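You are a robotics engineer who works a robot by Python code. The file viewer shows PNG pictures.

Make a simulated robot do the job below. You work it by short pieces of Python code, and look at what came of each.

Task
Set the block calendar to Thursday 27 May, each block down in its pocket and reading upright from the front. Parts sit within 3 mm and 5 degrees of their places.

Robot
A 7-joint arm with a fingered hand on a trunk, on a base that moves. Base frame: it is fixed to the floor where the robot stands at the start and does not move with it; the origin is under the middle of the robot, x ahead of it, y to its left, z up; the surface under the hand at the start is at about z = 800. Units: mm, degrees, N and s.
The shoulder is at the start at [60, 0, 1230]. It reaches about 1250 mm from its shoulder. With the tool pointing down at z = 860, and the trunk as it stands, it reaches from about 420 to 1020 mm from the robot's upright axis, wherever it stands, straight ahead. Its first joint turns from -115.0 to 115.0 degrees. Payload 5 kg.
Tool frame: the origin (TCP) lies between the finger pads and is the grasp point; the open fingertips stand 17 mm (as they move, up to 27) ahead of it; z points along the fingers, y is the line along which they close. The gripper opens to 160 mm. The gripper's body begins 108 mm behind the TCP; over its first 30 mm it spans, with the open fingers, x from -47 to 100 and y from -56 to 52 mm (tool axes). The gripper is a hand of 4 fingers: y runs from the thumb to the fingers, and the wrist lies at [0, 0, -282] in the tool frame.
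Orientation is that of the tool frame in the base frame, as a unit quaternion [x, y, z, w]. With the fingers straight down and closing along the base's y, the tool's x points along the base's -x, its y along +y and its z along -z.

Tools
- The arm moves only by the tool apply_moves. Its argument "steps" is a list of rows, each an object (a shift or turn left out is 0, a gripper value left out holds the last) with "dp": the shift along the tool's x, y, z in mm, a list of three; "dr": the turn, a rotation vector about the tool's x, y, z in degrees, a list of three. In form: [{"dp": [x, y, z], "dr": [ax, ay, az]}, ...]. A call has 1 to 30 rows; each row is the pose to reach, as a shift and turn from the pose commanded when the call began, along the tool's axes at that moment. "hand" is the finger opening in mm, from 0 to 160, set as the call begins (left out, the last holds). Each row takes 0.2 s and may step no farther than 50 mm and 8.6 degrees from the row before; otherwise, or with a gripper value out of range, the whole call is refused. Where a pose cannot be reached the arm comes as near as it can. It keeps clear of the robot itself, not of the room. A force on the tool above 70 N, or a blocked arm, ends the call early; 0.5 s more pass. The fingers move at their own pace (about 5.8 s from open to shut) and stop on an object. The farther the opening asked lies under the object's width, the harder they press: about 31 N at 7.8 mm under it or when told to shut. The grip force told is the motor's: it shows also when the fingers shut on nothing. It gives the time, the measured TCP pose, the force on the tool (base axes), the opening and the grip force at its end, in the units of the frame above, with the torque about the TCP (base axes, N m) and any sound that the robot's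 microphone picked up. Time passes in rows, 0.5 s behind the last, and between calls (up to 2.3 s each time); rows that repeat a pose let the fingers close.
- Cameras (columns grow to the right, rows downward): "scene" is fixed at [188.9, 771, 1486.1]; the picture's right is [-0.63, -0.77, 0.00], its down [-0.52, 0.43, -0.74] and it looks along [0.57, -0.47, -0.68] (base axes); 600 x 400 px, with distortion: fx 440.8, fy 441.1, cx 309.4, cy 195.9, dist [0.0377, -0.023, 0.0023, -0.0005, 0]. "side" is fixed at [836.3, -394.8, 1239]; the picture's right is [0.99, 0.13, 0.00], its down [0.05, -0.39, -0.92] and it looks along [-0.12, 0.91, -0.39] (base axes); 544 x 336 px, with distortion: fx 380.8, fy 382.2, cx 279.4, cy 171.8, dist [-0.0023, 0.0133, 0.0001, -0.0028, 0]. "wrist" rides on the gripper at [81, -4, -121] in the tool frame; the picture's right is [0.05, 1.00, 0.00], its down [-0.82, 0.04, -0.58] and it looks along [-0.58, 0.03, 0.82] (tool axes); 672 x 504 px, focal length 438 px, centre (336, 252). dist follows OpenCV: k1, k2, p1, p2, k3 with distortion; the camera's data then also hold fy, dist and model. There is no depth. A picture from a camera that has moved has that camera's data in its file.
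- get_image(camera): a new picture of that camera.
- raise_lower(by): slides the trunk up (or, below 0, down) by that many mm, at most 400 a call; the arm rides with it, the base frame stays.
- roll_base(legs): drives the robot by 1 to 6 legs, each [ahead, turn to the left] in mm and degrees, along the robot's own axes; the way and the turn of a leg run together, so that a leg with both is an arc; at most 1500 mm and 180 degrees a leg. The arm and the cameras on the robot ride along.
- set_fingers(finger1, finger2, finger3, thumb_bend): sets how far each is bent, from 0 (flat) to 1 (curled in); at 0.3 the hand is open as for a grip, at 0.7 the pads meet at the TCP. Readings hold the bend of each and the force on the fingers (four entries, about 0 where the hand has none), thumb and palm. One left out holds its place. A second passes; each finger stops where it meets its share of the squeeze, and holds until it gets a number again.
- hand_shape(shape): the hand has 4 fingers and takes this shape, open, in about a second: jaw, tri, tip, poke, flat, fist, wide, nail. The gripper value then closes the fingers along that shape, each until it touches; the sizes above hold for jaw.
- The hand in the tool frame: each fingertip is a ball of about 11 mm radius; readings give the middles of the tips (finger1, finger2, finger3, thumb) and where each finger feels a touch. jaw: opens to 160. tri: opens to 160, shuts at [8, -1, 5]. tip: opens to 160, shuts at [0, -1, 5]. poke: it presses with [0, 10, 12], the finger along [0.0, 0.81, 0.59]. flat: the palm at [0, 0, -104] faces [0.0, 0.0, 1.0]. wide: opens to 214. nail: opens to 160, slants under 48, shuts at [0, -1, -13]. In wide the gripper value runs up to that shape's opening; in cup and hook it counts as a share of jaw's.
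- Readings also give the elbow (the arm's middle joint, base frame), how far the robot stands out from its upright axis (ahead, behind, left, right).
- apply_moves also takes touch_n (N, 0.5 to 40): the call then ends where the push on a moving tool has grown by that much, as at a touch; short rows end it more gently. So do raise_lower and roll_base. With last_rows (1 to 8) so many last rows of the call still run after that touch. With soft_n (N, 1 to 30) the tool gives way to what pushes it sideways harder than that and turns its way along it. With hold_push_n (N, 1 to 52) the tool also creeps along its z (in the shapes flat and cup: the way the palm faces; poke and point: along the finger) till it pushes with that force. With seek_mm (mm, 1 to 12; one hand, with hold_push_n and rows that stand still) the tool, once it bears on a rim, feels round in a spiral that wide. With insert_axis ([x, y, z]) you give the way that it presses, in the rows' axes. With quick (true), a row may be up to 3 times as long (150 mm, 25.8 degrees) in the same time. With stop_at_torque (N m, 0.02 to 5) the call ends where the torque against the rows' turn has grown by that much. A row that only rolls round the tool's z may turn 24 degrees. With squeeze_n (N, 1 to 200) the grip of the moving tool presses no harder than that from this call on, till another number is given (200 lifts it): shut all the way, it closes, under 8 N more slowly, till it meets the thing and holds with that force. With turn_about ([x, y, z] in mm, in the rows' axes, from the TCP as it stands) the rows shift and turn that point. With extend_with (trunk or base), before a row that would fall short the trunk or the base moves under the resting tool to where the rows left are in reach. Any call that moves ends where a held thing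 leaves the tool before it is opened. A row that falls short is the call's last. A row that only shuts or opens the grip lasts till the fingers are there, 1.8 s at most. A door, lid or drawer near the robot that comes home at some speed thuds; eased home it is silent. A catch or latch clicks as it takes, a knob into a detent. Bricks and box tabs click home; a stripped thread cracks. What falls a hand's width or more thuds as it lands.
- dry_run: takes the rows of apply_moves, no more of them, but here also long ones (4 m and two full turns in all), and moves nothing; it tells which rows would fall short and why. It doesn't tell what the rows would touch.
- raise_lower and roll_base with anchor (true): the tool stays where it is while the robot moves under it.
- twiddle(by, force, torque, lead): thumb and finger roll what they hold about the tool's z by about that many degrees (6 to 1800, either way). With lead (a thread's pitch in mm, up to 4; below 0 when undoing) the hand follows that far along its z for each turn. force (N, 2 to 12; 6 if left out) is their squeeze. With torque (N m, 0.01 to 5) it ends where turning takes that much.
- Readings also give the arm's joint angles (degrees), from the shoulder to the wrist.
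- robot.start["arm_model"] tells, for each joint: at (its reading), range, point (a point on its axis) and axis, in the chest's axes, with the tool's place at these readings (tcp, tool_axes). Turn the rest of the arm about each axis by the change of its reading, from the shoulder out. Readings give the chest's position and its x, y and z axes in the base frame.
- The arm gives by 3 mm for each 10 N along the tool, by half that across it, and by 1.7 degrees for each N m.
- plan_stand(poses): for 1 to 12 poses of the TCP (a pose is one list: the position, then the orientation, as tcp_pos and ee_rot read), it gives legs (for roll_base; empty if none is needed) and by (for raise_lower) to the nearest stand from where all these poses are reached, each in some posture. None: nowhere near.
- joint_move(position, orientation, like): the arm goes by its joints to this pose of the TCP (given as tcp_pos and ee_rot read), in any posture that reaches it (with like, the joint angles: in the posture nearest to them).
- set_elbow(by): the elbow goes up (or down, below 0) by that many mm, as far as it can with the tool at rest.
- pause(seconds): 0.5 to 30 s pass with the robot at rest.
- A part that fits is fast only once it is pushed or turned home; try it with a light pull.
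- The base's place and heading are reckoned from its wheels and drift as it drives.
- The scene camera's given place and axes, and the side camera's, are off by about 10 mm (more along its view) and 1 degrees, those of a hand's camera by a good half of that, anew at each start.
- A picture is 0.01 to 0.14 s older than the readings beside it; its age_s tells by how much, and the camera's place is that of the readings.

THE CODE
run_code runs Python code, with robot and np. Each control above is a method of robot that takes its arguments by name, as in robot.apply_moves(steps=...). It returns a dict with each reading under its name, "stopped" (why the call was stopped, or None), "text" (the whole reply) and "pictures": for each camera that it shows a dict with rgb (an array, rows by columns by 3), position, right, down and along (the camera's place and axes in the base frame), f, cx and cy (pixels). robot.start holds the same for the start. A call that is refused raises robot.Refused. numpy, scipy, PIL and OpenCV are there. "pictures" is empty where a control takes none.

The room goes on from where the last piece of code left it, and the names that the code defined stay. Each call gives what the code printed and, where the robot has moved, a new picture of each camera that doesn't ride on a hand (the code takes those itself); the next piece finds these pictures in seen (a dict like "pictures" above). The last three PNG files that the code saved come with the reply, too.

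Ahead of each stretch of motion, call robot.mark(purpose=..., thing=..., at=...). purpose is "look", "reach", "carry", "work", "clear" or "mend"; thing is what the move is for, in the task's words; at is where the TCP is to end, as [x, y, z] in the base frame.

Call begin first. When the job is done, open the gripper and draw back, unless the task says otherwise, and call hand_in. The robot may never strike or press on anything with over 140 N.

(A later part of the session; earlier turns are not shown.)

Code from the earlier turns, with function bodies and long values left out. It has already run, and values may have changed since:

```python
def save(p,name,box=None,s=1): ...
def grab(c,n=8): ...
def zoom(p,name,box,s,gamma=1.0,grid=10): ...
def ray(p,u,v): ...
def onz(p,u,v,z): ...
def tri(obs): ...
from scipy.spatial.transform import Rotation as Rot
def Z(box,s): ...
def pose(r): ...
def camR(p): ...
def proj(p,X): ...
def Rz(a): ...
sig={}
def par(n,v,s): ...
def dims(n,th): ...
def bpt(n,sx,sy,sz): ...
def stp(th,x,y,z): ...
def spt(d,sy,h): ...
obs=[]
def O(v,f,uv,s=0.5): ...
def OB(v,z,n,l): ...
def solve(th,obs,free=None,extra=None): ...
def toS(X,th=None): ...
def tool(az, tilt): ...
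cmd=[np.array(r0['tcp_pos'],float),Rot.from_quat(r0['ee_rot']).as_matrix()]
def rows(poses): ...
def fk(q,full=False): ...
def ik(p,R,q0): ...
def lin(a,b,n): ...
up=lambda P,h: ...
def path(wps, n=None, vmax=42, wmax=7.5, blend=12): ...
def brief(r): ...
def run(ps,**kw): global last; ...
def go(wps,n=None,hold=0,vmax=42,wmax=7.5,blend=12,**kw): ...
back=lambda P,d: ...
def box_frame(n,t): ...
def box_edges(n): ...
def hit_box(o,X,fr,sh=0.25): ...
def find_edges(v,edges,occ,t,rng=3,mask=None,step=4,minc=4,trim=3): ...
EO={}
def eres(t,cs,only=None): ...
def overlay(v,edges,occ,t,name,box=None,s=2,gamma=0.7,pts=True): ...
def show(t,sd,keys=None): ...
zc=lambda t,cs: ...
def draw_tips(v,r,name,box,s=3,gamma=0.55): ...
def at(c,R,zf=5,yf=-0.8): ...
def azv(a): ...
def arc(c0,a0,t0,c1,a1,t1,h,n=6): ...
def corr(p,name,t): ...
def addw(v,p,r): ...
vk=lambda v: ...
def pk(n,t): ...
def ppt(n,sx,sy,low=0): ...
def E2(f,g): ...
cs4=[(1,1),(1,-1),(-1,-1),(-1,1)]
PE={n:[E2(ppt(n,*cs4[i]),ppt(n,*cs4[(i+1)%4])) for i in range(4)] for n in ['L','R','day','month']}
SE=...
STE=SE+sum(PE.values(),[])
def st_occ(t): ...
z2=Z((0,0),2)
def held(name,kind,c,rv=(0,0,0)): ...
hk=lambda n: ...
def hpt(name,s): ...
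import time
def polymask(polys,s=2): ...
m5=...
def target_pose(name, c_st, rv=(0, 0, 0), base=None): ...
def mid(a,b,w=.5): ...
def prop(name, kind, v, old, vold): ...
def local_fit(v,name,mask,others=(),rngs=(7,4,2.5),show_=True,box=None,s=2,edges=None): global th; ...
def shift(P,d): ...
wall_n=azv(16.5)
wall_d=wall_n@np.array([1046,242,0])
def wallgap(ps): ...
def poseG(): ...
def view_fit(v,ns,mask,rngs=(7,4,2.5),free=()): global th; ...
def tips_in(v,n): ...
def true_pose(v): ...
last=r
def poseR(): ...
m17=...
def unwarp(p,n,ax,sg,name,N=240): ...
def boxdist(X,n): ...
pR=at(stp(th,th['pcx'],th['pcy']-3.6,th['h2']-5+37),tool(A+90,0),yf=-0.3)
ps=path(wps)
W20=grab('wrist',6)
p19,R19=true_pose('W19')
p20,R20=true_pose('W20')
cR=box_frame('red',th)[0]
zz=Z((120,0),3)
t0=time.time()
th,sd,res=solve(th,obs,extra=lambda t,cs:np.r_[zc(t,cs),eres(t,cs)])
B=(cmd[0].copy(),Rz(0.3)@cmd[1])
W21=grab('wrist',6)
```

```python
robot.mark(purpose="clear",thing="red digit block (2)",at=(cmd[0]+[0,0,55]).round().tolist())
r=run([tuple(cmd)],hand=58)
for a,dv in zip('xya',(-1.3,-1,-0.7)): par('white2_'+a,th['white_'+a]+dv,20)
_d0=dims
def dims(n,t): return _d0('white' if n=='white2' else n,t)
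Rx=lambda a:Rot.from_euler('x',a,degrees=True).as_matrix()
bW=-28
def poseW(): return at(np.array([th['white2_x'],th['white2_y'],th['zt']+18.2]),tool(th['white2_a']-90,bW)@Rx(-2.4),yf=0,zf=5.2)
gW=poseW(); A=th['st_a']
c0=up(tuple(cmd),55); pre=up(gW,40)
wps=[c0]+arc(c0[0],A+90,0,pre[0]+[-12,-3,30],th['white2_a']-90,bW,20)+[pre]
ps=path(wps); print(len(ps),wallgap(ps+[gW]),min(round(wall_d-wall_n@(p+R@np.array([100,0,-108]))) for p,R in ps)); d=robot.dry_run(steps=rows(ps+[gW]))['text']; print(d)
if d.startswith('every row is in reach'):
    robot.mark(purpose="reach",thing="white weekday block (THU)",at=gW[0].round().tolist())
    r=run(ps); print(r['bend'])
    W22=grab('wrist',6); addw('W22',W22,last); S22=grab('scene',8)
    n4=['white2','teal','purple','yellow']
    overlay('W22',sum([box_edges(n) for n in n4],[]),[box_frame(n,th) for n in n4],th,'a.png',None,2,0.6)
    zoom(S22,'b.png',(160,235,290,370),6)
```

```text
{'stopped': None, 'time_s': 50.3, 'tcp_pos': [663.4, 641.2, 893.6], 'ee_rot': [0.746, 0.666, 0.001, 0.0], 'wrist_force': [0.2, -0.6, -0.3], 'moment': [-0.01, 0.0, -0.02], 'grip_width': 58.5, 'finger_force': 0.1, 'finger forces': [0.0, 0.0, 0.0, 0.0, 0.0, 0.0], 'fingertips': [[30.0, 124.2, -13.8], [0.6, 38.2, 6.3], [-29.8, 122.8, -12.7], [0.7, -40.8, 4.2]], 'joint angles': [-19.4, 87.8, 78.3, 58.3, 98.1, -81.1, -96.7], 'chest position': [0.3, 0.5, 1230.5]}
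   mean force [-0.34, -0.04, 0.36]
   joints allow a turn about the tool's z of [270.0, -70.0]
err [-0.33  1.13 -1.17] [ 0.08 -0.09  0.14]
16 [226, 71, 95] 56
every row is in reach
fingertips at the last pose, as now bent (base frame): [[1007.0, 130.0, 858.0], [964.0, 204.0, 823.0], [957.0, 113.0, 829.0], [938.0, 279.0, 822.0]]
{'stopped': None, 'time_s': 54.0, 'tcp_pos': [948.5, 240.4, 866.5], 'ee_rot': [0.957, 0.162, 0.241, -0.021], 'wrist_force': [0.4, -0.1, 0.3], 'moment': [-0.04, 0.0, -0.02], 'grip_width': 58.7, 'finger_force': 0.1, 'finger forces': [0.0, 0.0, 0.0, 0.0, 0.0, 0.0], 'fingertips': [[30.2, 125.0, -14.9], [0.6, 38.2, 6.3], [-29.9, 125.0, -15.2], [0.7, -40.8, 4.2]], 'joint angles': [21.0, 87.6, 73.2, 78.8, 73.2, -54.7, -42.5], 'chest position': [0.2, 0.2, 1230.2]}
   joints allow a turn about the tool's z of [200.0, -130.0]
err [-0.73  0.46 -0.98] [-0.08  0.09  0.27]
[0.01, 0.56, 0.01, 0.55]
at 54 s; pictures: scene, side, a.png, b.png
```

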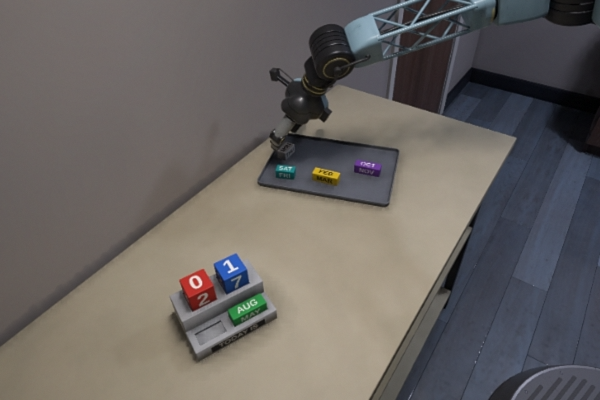

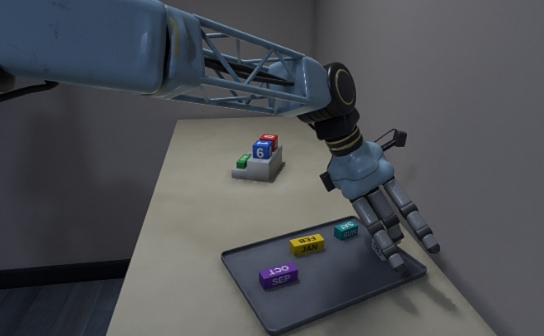

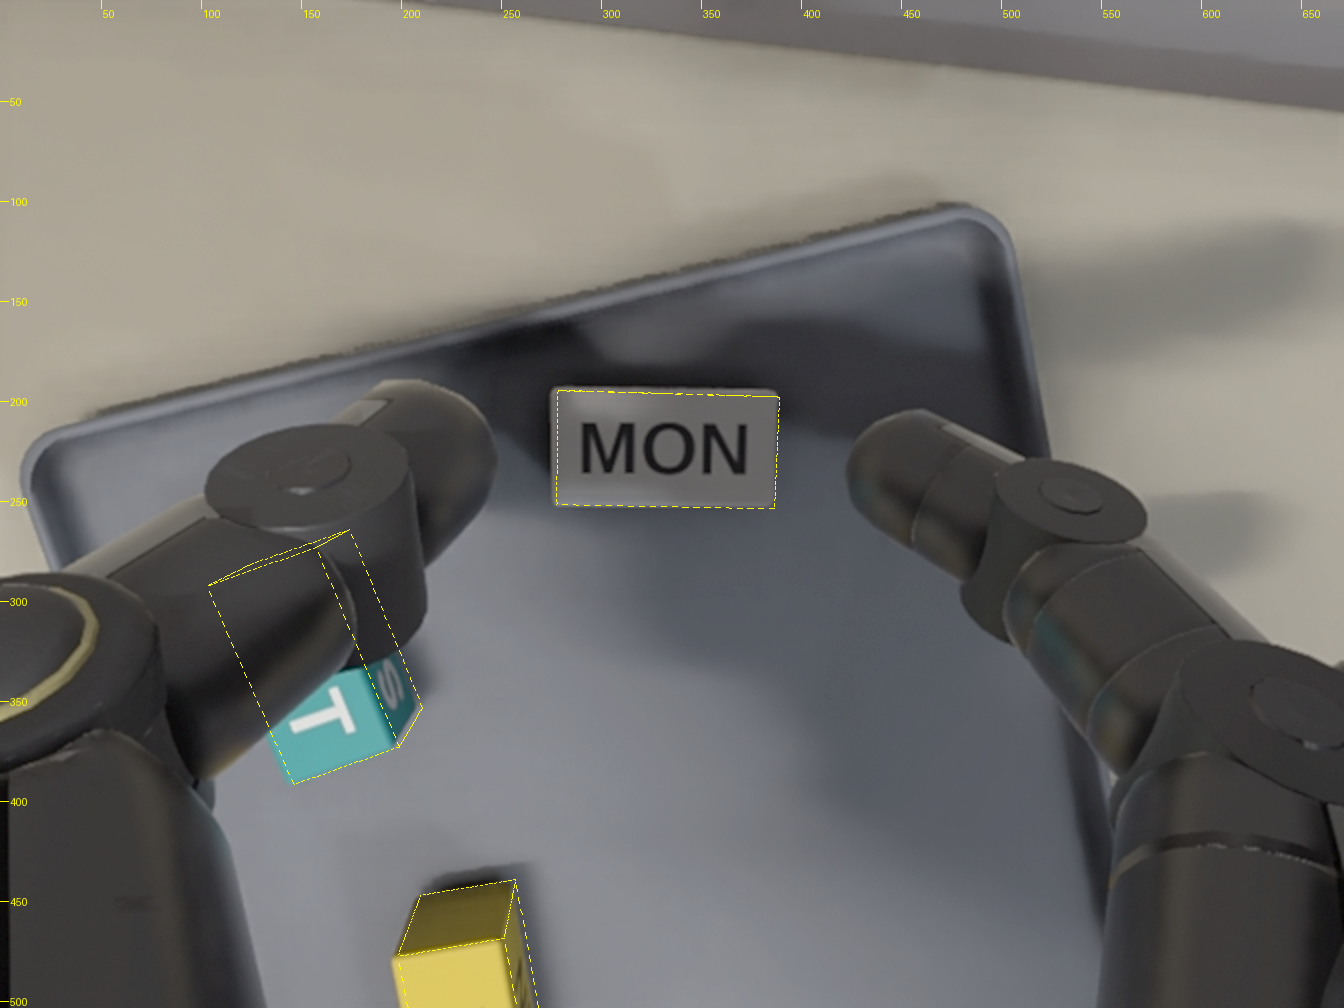

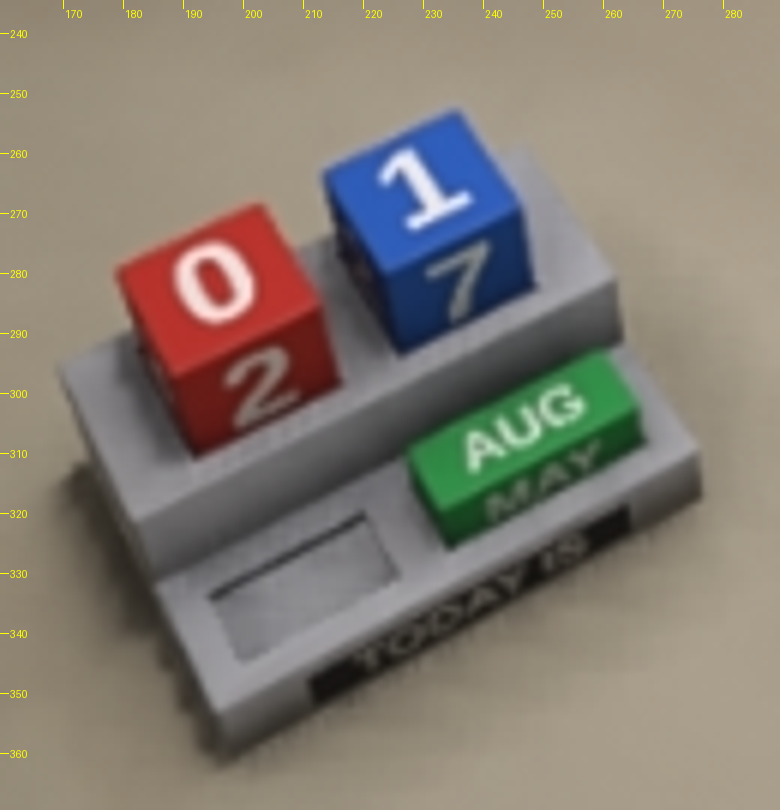

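```python
OB('W22',z2,'white2',[((1,-1,1),(551,387)),((-1,-1,1),(778,391)),((1,1,1),(553,506)),((-1,1,1),(775,508))])
wk=['white2_x','white2_y','white2_a']
th,sd,res=solve(th,obs[-4:],wk)
view_fit('W22',n4,m17,rngs=(3,2),free=wk)
off=true_pose('W22')[0]-cmd[0]; print(off)
gW=poseW(); g=(gW[0]-off*[1,1,.5],gW[1])
r=go([g],vmax=15)
W23=grab('wrist',6); addw('W23',W23,last)
view_fit('W23',n4,m17,rngs=(5,3,2)); print(tips_in('W23','white2'),true_pose('W23')[0]-cmd[0])
```

```text
W22_nx=-0.26(0.34), W22_ny=-0.44(0.30), W22_nz=-3.68(0.41), W22_qx=-0.09(0.18), W22_qy=0.65(0.18), W22_qz=0.25(0.13), white2_x=951.41(0.26), white2_y=241.25(0.28), white2_a=110.73(0.23)
[-1.30008119  0.46924722 -3.37952047]
{'stopped': None, 'time_s': 55.4, 'tcp_pos': [949.0, 240.6, 829.0], 'ee_rot': [0.956, 0.17, 0.24, -0.023], 'wrist_force': [-0.1, 1.0, -0.1], 'moment': [0.01, 0.0, 0.01], 'grip_width': 58.7, 'finger_force': 0.0, 'finger forces': [0.0, 0.0, 0.0, 0.1, 0.1, 0.1], 'fingertips': [[30.2, 125.0, -14.9], [0.6, 38.2, 6.3], [-29.9, 125.0, -15.2], [0.7, -40.8, 4.2]], 'joint angles': [20.4, 89.8, 71.3, 77.2, 71.8, -52.2, -43.2], 'chest position': [0.2, 0.2, 1230.2]}
   joints allow a turn about the tool's z of [170.0, -130.0]
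err [-1.35  0.48 -0.17] [-0.1   0.18  0.03]
W23_nx=-0.64(0.06), W23_ny=0.66(0.06), W23_nz=-1.96(0.23), W23_qx=-0.08(0.16), W23_qy=0.30(0.14), W23_qz=0.10(0.06)
[[-1.248e+02 -1.490e+01  4.220e+01]
 [-3.910e+01  1.000e-01  6.300e+00]
 [-1.250e+02  3.860e+01  1.470e+01]
 [ 4.000e+01 -3.000e-01  5.100e+00]] [-1.46994332 -0.48547668 -2.7801187 ]
at 55 s; pictures: scene, side, a.png
```

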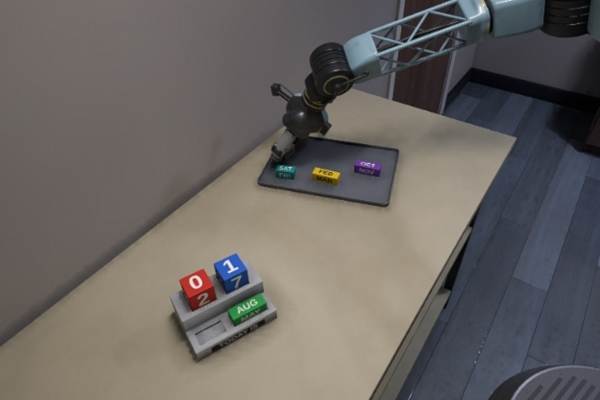

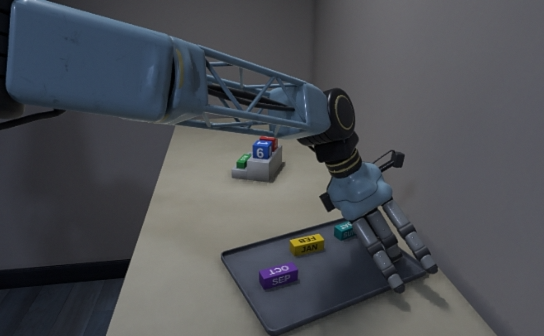

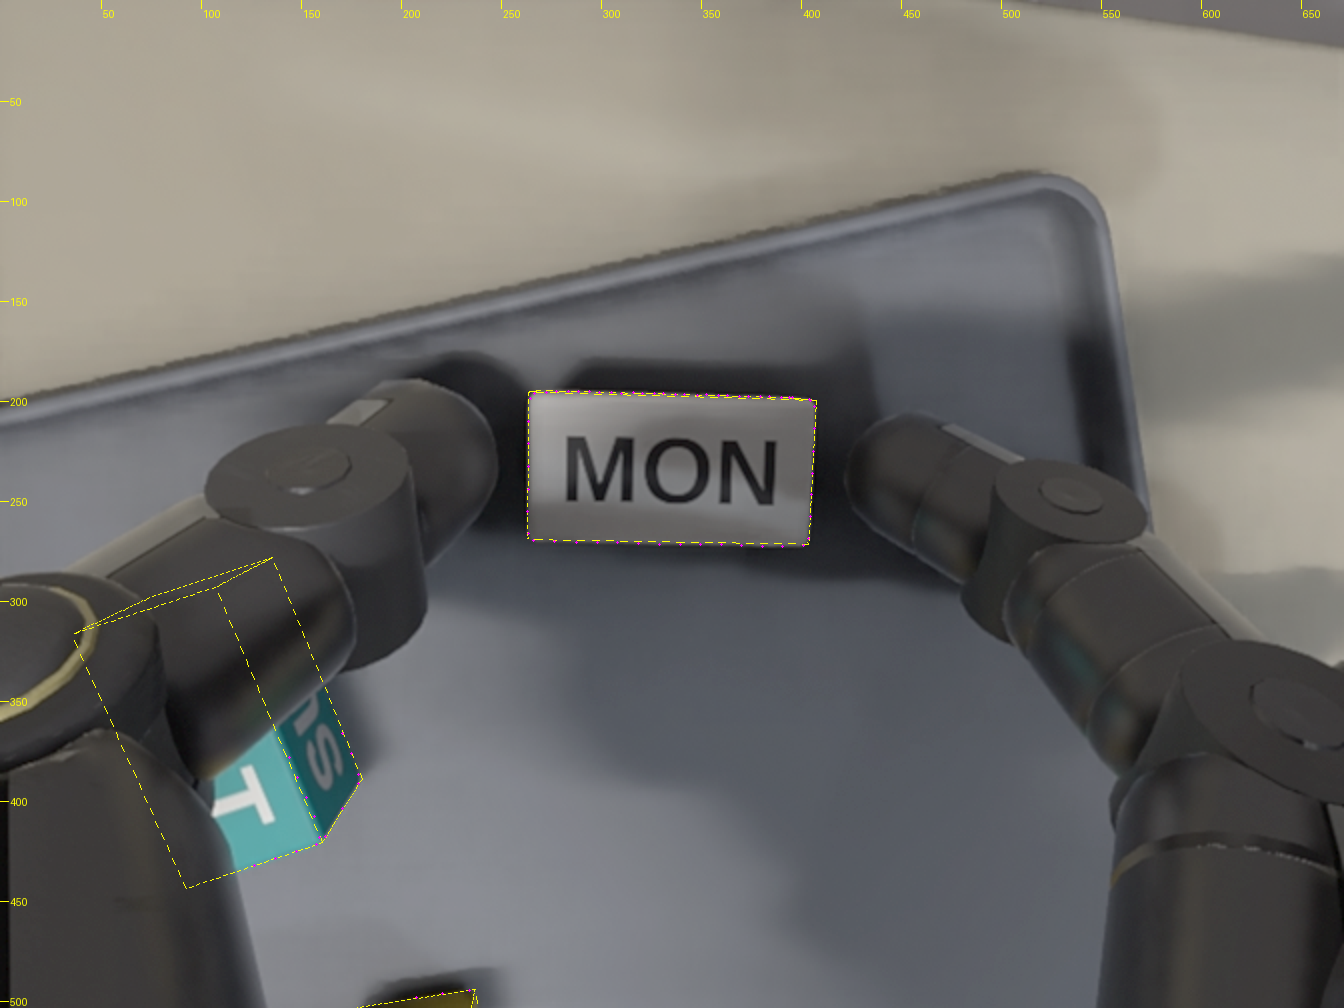

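```python
r=robot.set_fingers(finger1=0.0,finger2=0.66,finger3=0.0,thumb_bend=0.598); last=r; brief(r); print(r['bend'])
W24=grab('wrist',6); addw('W24',W24,last)
overlay('W24',sum([box_edges(n) for n in n4],[]),[box_frame(n,th) for n in n4],th,'a.png',None,2,0.6)
```

```text
{'stopped': None, 'time_s': 56.6, 'tcp_pos': [949.0, 240.6, 829.3], 'ee_rot': [0.956, 0.17, 0.24, -0.023], 'wrist_force': [-0.4, 0.3, 0.3], 'moment': [-0.01, 0.01, 0.0], 'grip_width': 151.5, 'finger_force': 2.7, 'finger forces': [0.1, 2.5, 0.1, 0.0, 2.5, 0.1], 'fingertips': [[29.9, 125.6, -16.1], [-0.2, 28.4, 7.9], [-29.6, 126.1, -15.8], [0.2, -36.3, 3.9]], 'joint angles': [20.4, 89.7, 71.3, 77.2, 71.8, -52.2, -43.2], 'chest position': [0.3, 0.2, 1230.1]}
   mean force [0.18, -0.01, 0.05]
   touch [None, [-0.1, 21.2, 7.7], None, [-0.1, -25.9, 6.0]]
[0.0, 0.6, 0.0, 0.58]
at 57 s; pictures: scene, side, a.png
```

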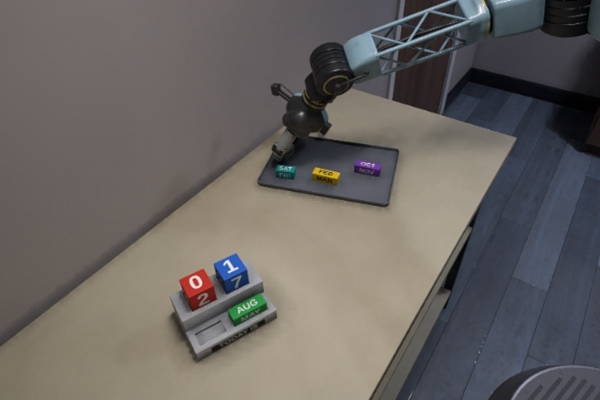

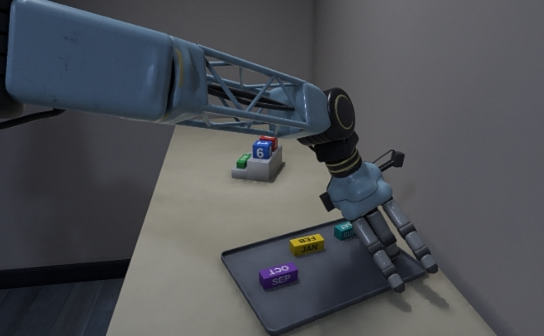

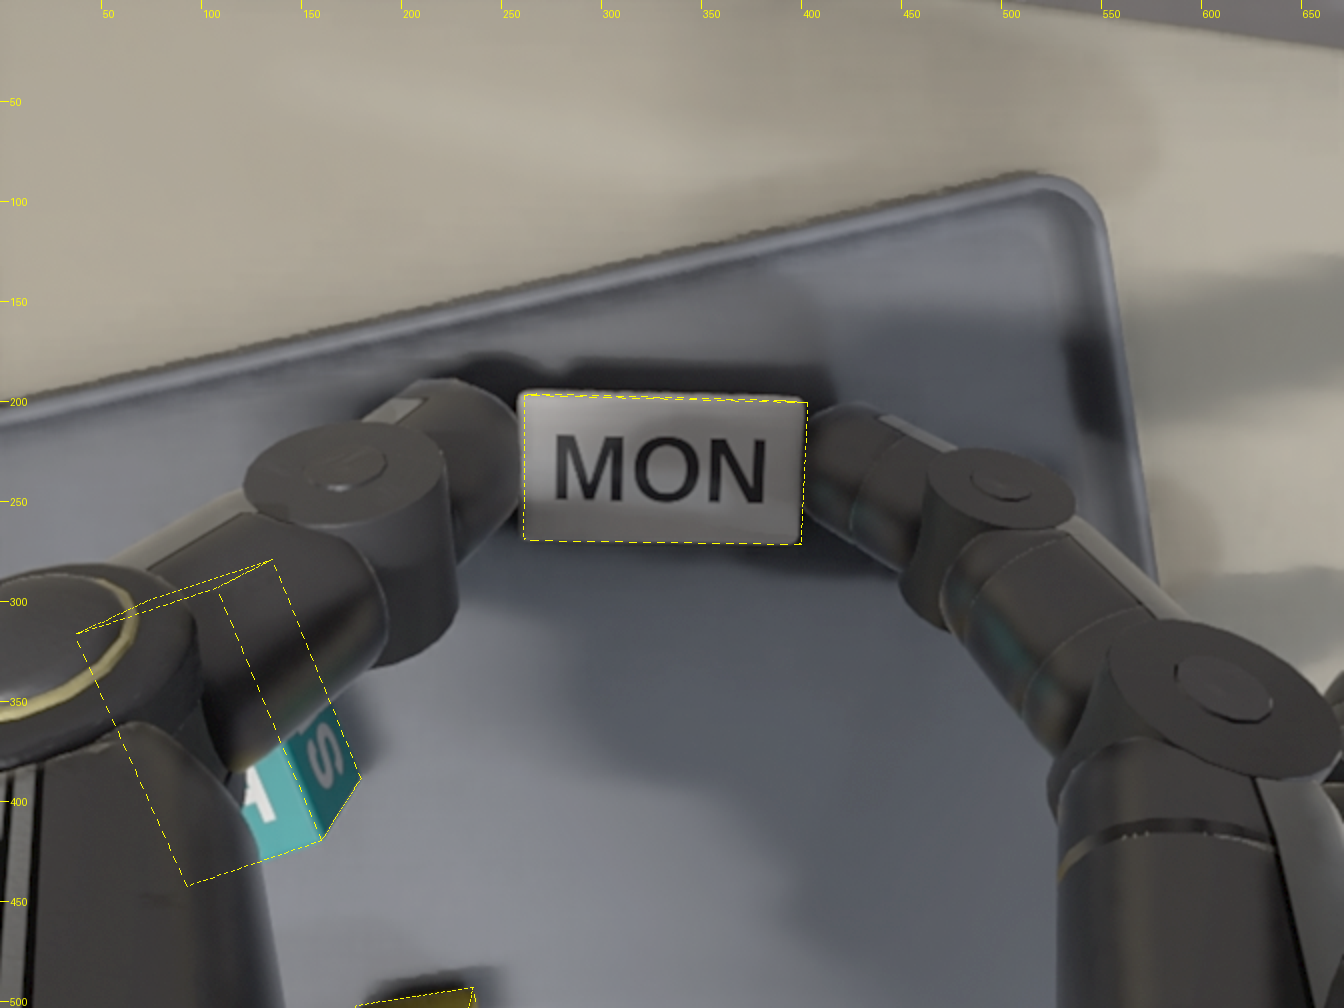

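```python
A=th['st_a']
cW=box_frame('white2',th)[0]+3.5*azv(th['white2_a'])
held('w24','white',toS(cW),(0,0,th['white2_a']-90-A))
def heel(y,z,phi): return np.array([th['pbx'],y,z])+Rx(-phi)@np.array([0,-th['Ld']/2,th['bw']/2])
yL=th['pdy']+th['pdl']/2; phi=13
base=(cmd[0]+[-1.2,-0.3,-0.5],cmd[1])
pW=target_pose('w24',heel(yL-2,th['h1']-3.5,phi),rv=(-phi,0,0),base=base)
g=tuple(cmd); c0=(g[0]+[-8,-3,55],g[1]); c1=shift(pW,(-10,0,105))
mids=lin(c0,c1,6); mids=[(p+[0,0,4*25*s*(1-s)],R) for (p,R),s in zip(mids,np.linspace(0,1,7)[1:])]
ps=path([c0]+mids+[up(pW,15)],vmax=38); print(len(ps),wallgap(ps)); print(robot.dry_run(steps=rows(ps+[pW]))['text'])
for p,R in ps[-9:]+[pW]: print(toS(p).round(),[round(min(boxdist(p+R@np.array(t),n) for n in('bB','r21','bG')),1) for t in last['fingertips']])
```

```text
21 [227, 72, 93]
every row is in reach
fingertips at the last pose, as now bent (base frame): [[610.0, 545.0, 915.0], [607.0, 630.0, 856.0], [557.0, 545.0, 888.0], [615.0, 694.0, 842.0]]
[133. -78. 153.] [np.float64(190.7), np.float64(88.9), np.float64(174.3), np.float64(58.0)]
[107. -53. 155.] [np.float64(166.3), np.float64(67.8), np.float64(153.1), np.float64(50.2)]
[ 81. -28. 157.] [np.float64(148.0), np.float64(61.8), np.float64(134.7), np.float64(51.1)]
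[ 55.  -2. 157.] [np.float64(135.7), np.float64(62.1), np.float64(121.6), np.float64(50.8)]
[ 29.  23. 156.] [np.float64(127.1), np.float64(66.1), np.float64(120.3), np.float64(55.8)]
[ 12.  41. 138.] [np.float64(109.1), np.float64(59.9), np.float64(113.3), np.float64(55.7)]
[ 16.  41. 102.] [np.float64(74.4), np.float64(37.6), np.float64(89.8), np.float64(43.1)]
[18. 41. 78.] [np.float64(52.4), np.float64(34.0), np.float64(75.0), np.float64(40.9)]
[20. 41. 66.] [np.float64(42.4), np.float64(24.1), np.float64(64.0), np.float64(39.8)]
[20. 41. 51.] [np.float64(32.7), np.float64(12.3), np.float64(51.7), np.float64(41.7)]
at 57 s; pictures: scene, side
```

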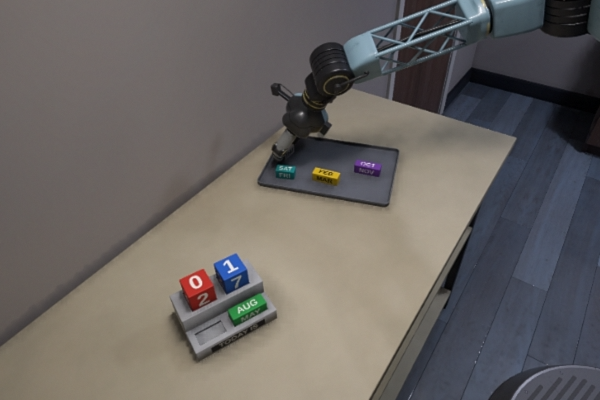

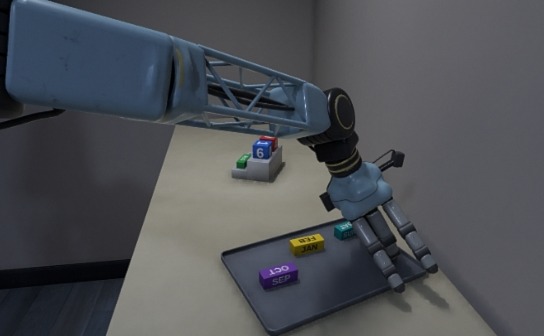

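```python
cW=box_frame('white2',th)[0]+1.8*azv(th['white2_a'])
held('w24','white',toS(cW),(0,0,th['white2_a']-90-A))
pW=target_pose('w24',heel(yL-2,th['h1']-3.5,phi),rv=(-phi,0,0),base=base)
c1=shift(pW,(-10,0,105)); mids=lin(c0,c1,6); mids=[(p+[0,0,4*25*s*(1-s)],R) for (p,R),s in zip(mids,np.linspace(0,1,7)[1:])]
ps=path([c0]+mids+[up(pW,13)],vmax=38)
robot.mark(purpose="carry",thing="white weekday block (THU)",at=pW[0].round().tolist())
r=run(ps); print(r['bend'])
W25=grab('wrist',8); addw('W25',W25,last); S25=grab('scene',8); D25=grab('side',8)
held('w25','white',heel(yL-2,th['h1']-3.5+13,phi),(-phi,0,0))
oth=('bB','bG','r21')
overlay('W25',STE+sum([box_edges(n) for n in oth+('w25',)],[]),st_occ(th)+[box_frame(n,th) for n in oth+('w25',)],th,'a.png',None,2)
zoom(S25,'b.png',(160,235,290,370),6)
```

```text
{'stopped': None, 'time_s': 61.4, 'tcp_pos': [608.5, 663.6, 867.0], 'ee_rot': [0.961, -0.034, 0.233, 0.144], 'wrist_force': [-0.2, -0.2, 0.0], 'moment': [0.01, 0.0, -0.02], 'grip_width': 149.6, 'finger_force': 3.8, 'finger forces': [0.0, 3.8, 0.0, 0.1, 3.8, 0.1], 'fingertips': [[29.9, 125.6, -16.1], [-0.3, 31.0, 7.7], [-29.6, 126.1, -15.8], [0.2, -34.1, 4.0]], 'joint angles': [-32.2, 88.1, 69.8, 62.3, 76.2, -93.0, 9.7], 'chest position': [0.3, 0.6, 1230.9]}
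   touch [None, [0.6, 21.9, 8.5], None, [-0.5, -24.3, 4.9]]
   joints allow a turn about the tool's z of [170.0, -180.0]
err [ 0.22  1.62 -0.72] [-0.02 -0.02  0.35]
[0.0, 0.59, 0.0, 0.59]
at 61 s; pictures: scene, side, a.png, b.png
```

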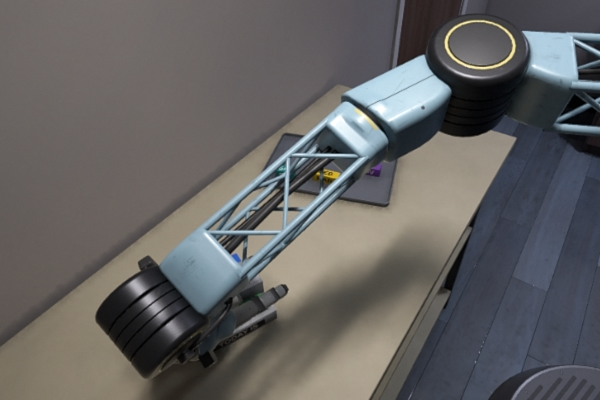

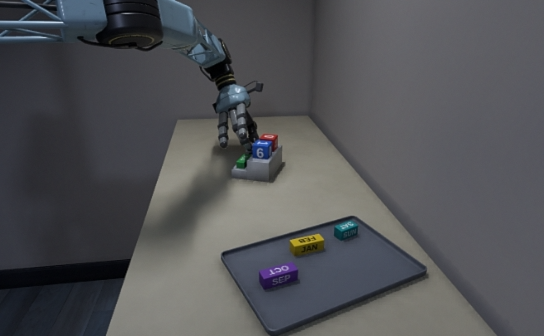

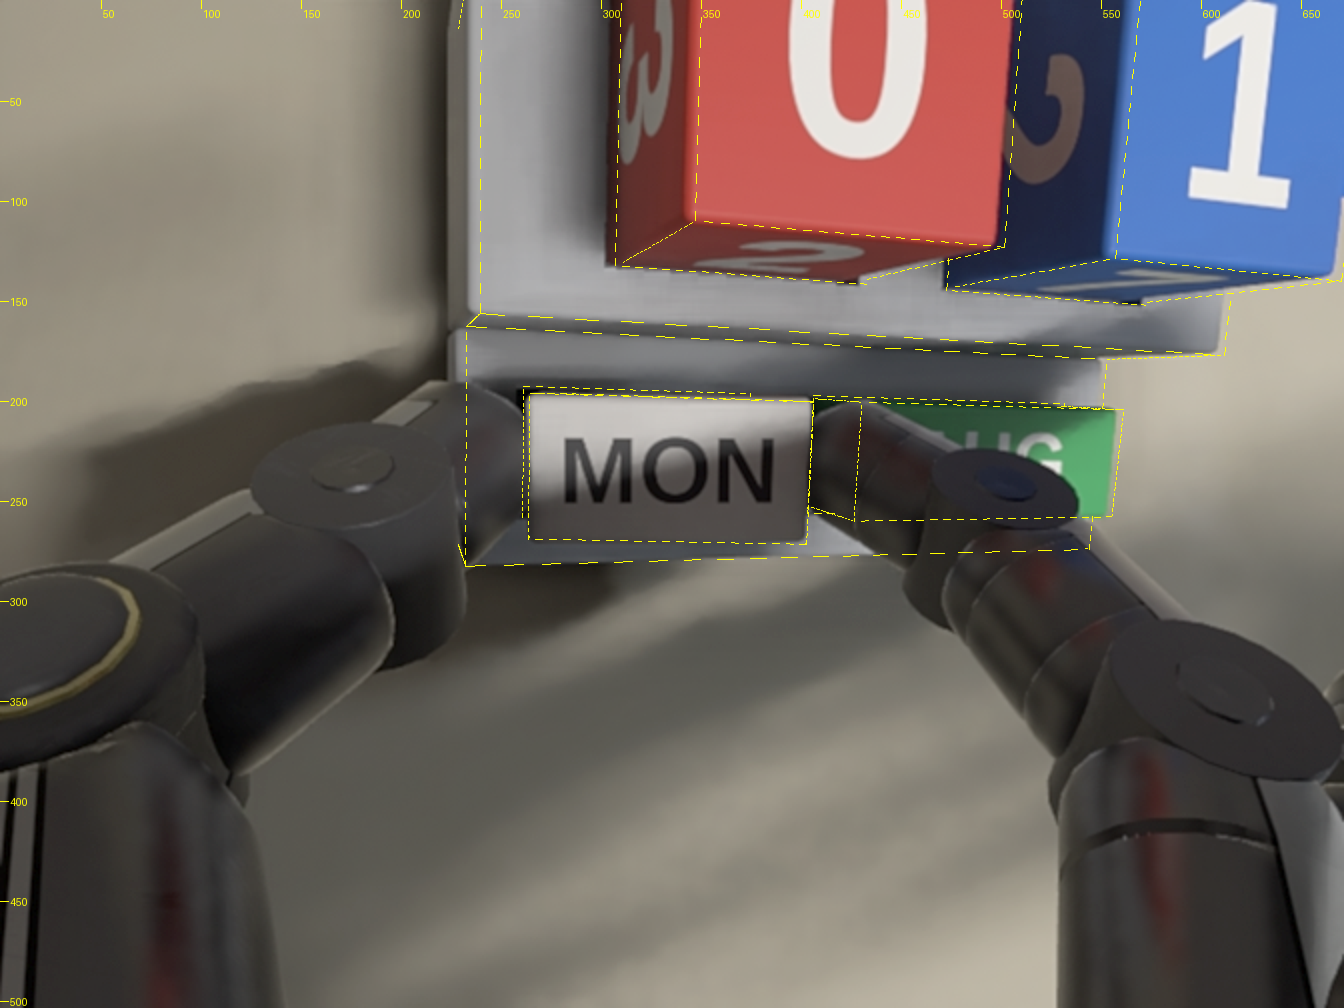

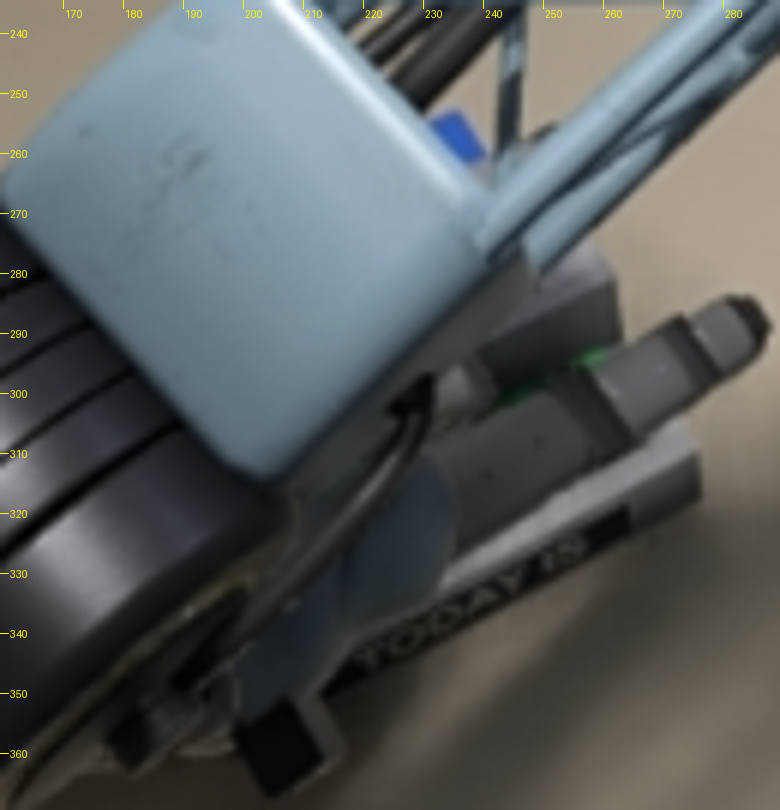

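```python
m25=polymask([[(0,560),(250,490),(290,430),(430,377),(470,380),(522,415),(522,520),(470,570),(468,630),(390,680),(235,780),(255,840),(285,1008),(0,1008)],[(815,415),(865,398),(1075,470),(1100,530),(1344,660),(1344,1008),(1055,1008),(1050,770),(945,630),(905,590),(900,560),(812,510)]])
for f,q_ in [(hpt('r21',(-1,1,1)),(686,221)),(hpt('r21',(-1,-1,1)),(996,245)),(hpt('bB',(-1,1,1)),(1108,258)),(hpt('bB',(-1,-1,1)),(1334,279)),(spt('st_d1',1,'h2'),(469,313)),(spt('st_d1',-1,'h2'),(1218,353)),(ppt('L',-1,1),(605,266)),(ppt('day',1,1),(516,388)),(hpt('bG',(1,-1,1)),(1117,409)),(hpt('bG',(-1,-1,1)),(1107,515))]: O('W25',f,z2(*q_),0.8)
th,sd,res=solve(th,obs[-10:],vk('W25'))
def fit_white(v,name,mask,prev,vprev,rngs=(3,2)):
    global th
    ed=SE+PE['day']+sum([box_edges(n) for n in oth],[])
    for rg in rngs:
        prop(name,'white',v,prev,vprev)
        oc=st_occ(th)+[box_frame(n,th) for n in oth+(name,)]
        EO[v]=find_edges(v,ed,oc,th,rg,mask,step=8,minc=3)
        th,sd,res=solve(th,[o for o in obs if o[0]==v],vk(v),extra=lambda t,cs:eres(t,cs,[v]))
    show(th,sd); prop(name,'white',v,prev,vprev)
    top=[E2(hpt(name,cs4[i]+(1,)),hpt(name,cs4[(i+1)%4]+(1,))) for i in range(4)]
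    for rg in (4,2):
        EO[v+'w']=find_edges(v,top,[],th,rg,None,step=5,minc=3)
        th,sd,res=solve(th,[],[name+'_x',name+'_y',name+'_rz'],extra=lambda t,cs:eres(t,cs,[v+'w']))
    print({k:round(th[k],2) for k in hk(name)})
    print('bottom corners',[toS(hpt(name,c+(-1,))(th)).round(1).tolist() for c in cs4]); print('pocket',[toS(ppt('day',*c)(th)).round(1).tolist() for c in cs4])
    overlay(v,STE+sum([box_edges(n) for n in oth+(name,)],[]),st_occ(th)+[box_frame(n,th) for n in oth+(name,)],th,'a.png',(210,100,490,300),4.8)
held('w23','white',toS(box_frame('white2',th)[0]+[0.2,0,-1.6]),(0,0,th['white2_a']-90-A))
fit_white('W25','w25',m25,'w23','W23'); print(tips_in('W25','w25'),true_pose('W25')[0]-cmd[0])
zoom(W25,'b.png',(240,180,420,290),7,0.6); zoom(W23,'c.png',(240,180,420,290),7,0.6)
```

```text
W25_nx=-0.05(0.03), W25_ny=-1.33(0.06), W25_nz=0.17(0.09), W25_qx=-0.19(0.05), W25_qy=0.12(0.05), W25_qz=-0.32(0.03)
{'w25_x': np.float64(22.5), 'w25_y': np.float64(40.81), 'w25_z': 51.18, 'w25_rx': -13.11, 'w25_ry': -0.51, 'w25_rz': np.float64(0.94)}
bottom corners [[33.9, 60.4, 34.8], [34.6, 16.3, 45.1], [11.4, 15.9, 44.9], [10.7, 60.0, 34.6]]
pocket [[35.0, 63.4, 25.0], [35.0, 16.4, 25.0], [9.5, 16.4, 25.0], [9.5, 63.4, 25.0]]
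[[  12.1 -125.7   44.7]
 [  -0.5  -32.1    5.9]
 [ -40.6 -125.5   17.1]
 [   0.5   33.1    6.8]] [ 0.07057166  0.21482608 -0.80546277]
at 61 s; pictures: a.png, b.png, c.png
```

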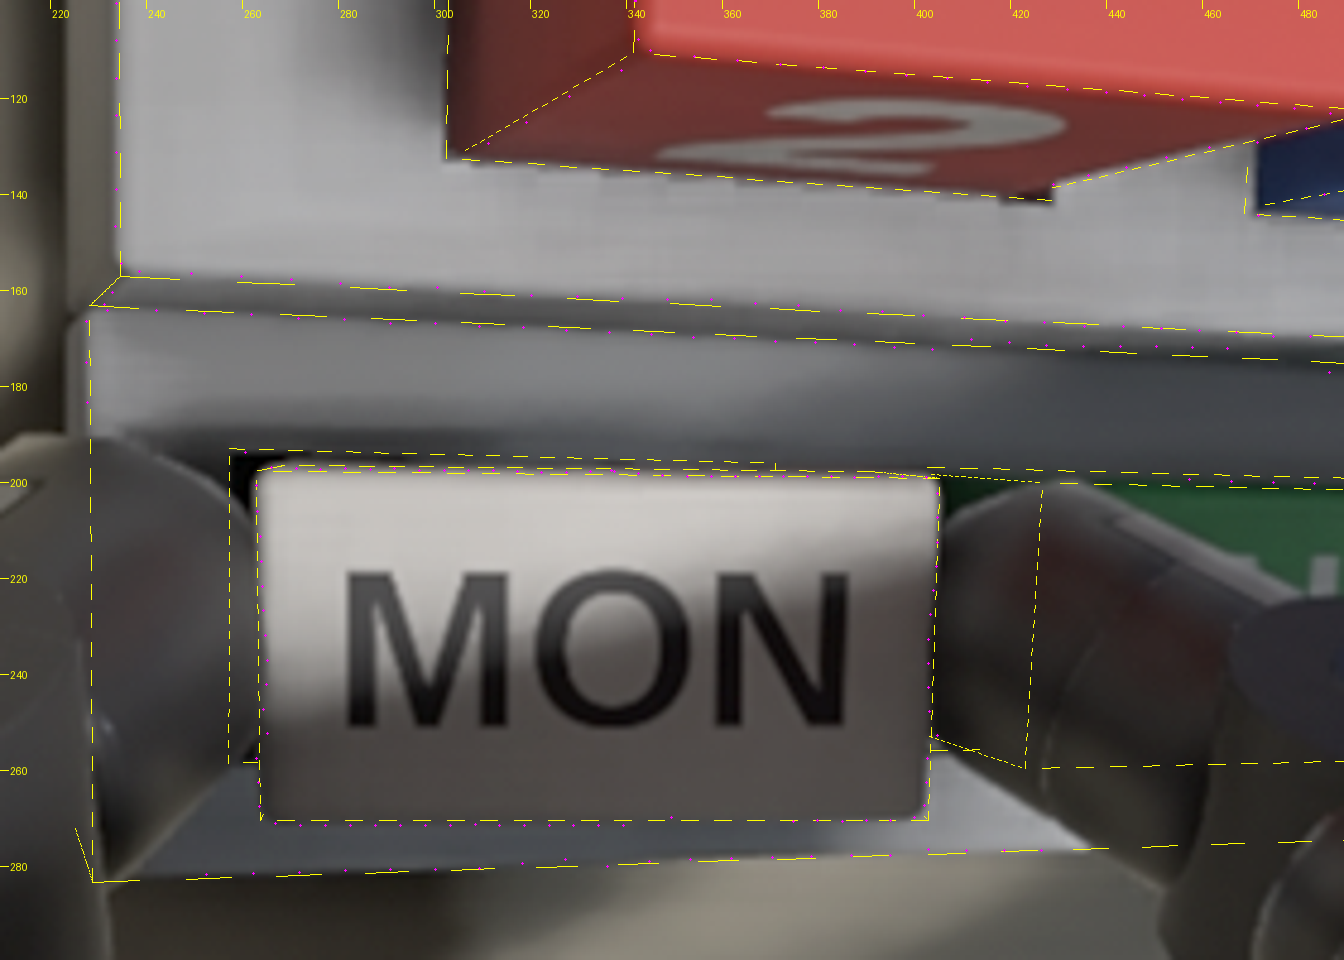

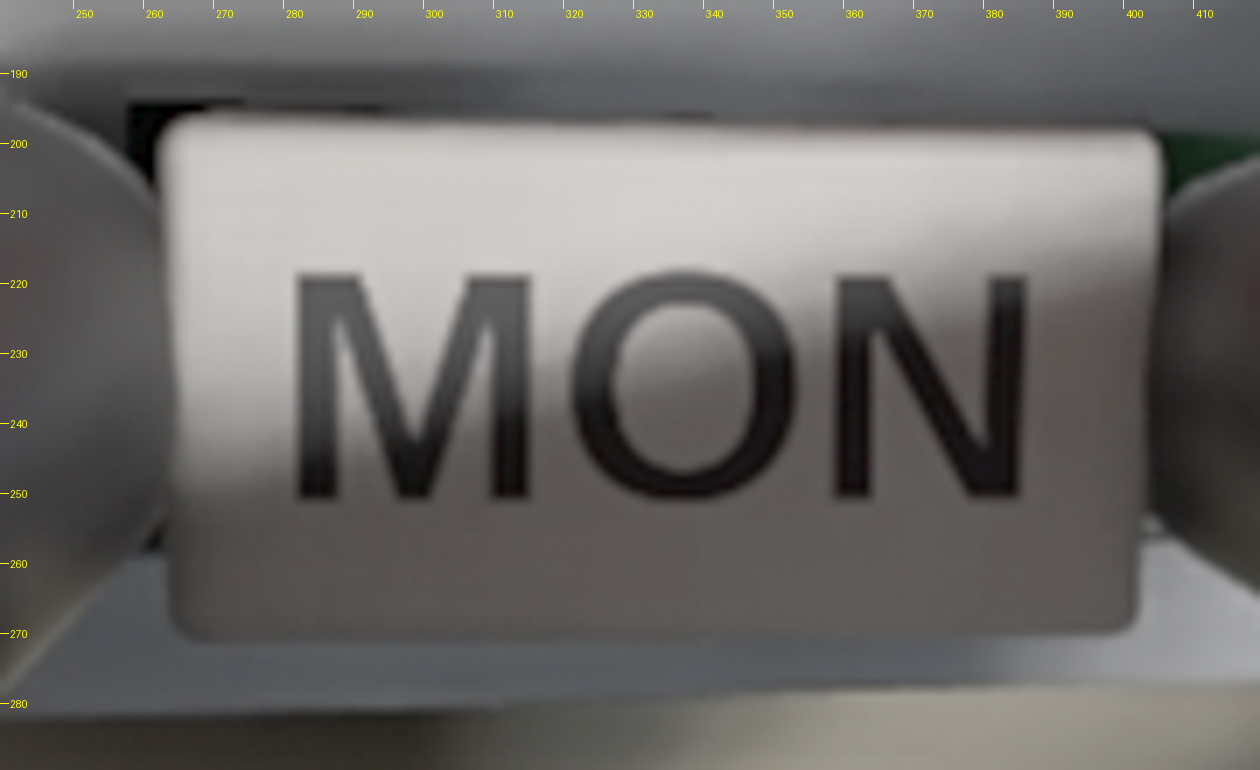

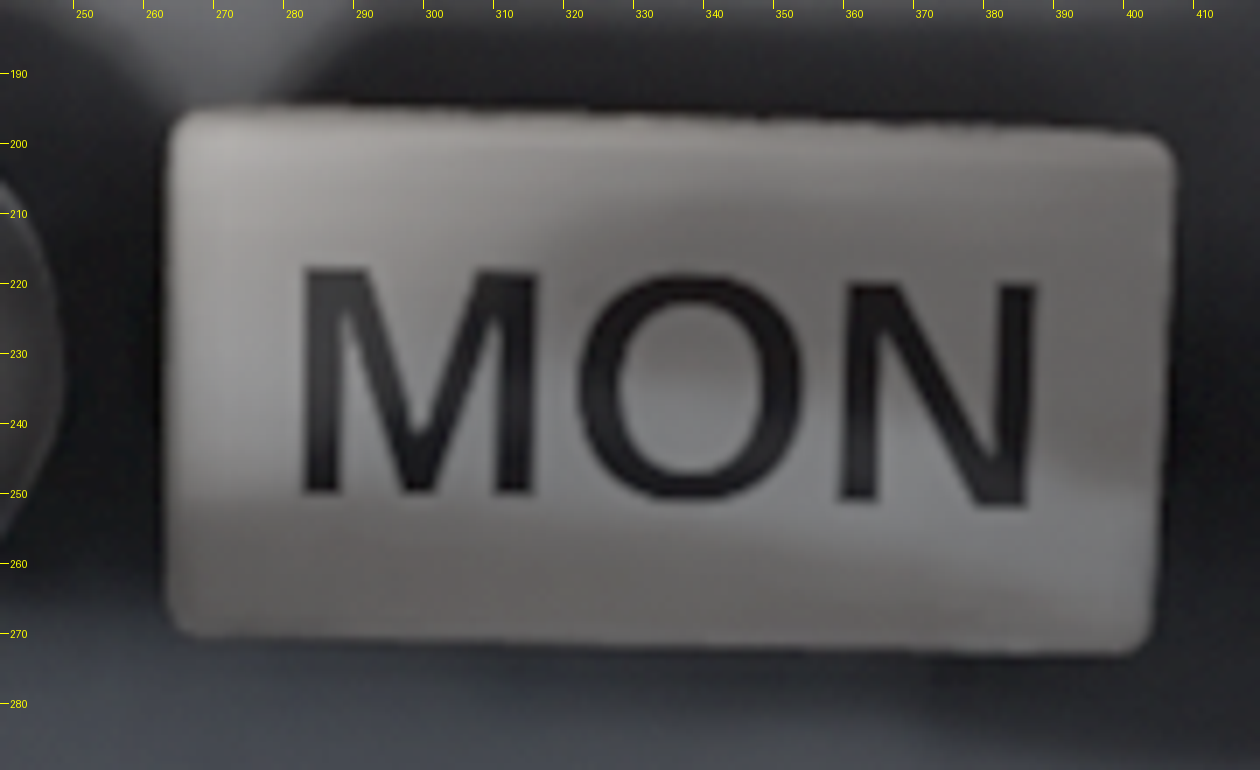

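```python
def wp(y,z,ph): return target_pose('w25',heel(y,z,ph)+[-0.2,0,0],rv=(-ph,0,0))
r=run([wp(61.0,31.5,13.8),wp(61.2,28,14.5),wp(61.3,25,14.5),wp(61.5,23.3,14.5),wp(61.8,22.3,14.5),wp(62.0,21.8,14.5)],touch_n=2.5)
W26=grab('wrist',8); addw('W26',W26,last)
for k in vk('W26'): th[k]=0
ed=SE+sum([box_edges(n) for n in oth],[]); prop('w26','white','W26','w25','W25')
EO['W26']=find_edges('W26',ed,st_occ(th)+[box_frame(n,th) for n in oth+('w26',)],th,6,m25,step=8,minc=3)
th,sd,res=solve(th,[],vk('W26'),extra=lambda t,cs:eres(t,cs,['W26']))
fit_white('W26','w26',m25,'w25','W25',rngs=(4,3,2))
p_,R_=true_pose('W26'); print([toS(p_+R_@np.array(t)).round(1) for t in last['fingertips']],boxdist(p_+R_@np.array(last['fingertips'][1]),'bG'))
zoom(W26,'b.png',(240,180,420,290),7,0.6)
```

```text
{'stopped': None, 'time_s': 62.8, 'tcp_pos': [607.6, 664.9, 854.5], 'ee_rot': [0.96, -0.042, 0.228, 0.159], 'wrist_force': [-0.2, 0.1, 0.2], 'moment': [0.03, 0.02, 0.03], 'grip_width': 149.6, 'finger_force': 4.5, 'finger forces': [0.0, 3.8, 0.0, 0.0, 3.9, 0.0], 'fingertips': [[29.9, 125.6, -16.1], [-0.3, 31.0, 7.7], [-29.6, 126.1, -15.8], [0.2, -34.1, 4.0]], 'joint angles': [-34.0, 89.3, 69.3, 58.7, 76.8, -93.7, 8.7], 'chest position': [0.2, 0.6, 1230.9]}
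   touch [None, [-0.5, 21.9, 7.4], None, [0.1, -23.8, 5.2]]
   joints allow a turn about the tool's z of [170.0, -180.0]
err [-0.69  0.38 -0.73] [-0.12 -0.12 -0.02]
W26_nx=0.68(0.03), W26_ny=0.05(0.07), W26_nz=0.59(0.10), W26_qx=-0.14(0.05), W26_qy=0.21(0.04), W26_qz=-0.28(0.03)
{'w26_x': np.float64(22.25), 'w26_y': np.float64(42.55), 'w26_z': 39.47, 'w26_rx': -14.5, 'w26_ry': -0.03, 'w26_rz': np.float64(-0.46)}
bottom corners [[34.0, 61.5, 22.6], [33.7, 17.6, 33.9], [10.4, 17.8, 33.9], [10.8, 61.7, 22.5]]
pocket [[35.0, 63.4, 25.0], [35.0, 16.4, 25.0], [9.5, 16.4, 25.0], [9.5, 63.4, 25.0]]
[array([ 33.8, -68.1, 114.2]), array([21.5, 12.9, 53.2]), array([-19. , -74.5,  87.4]), array([22.8, 76.2, 37.8])] 14.523833470274647
at 63 s; pictures: scene, side, a.png, b.png
```

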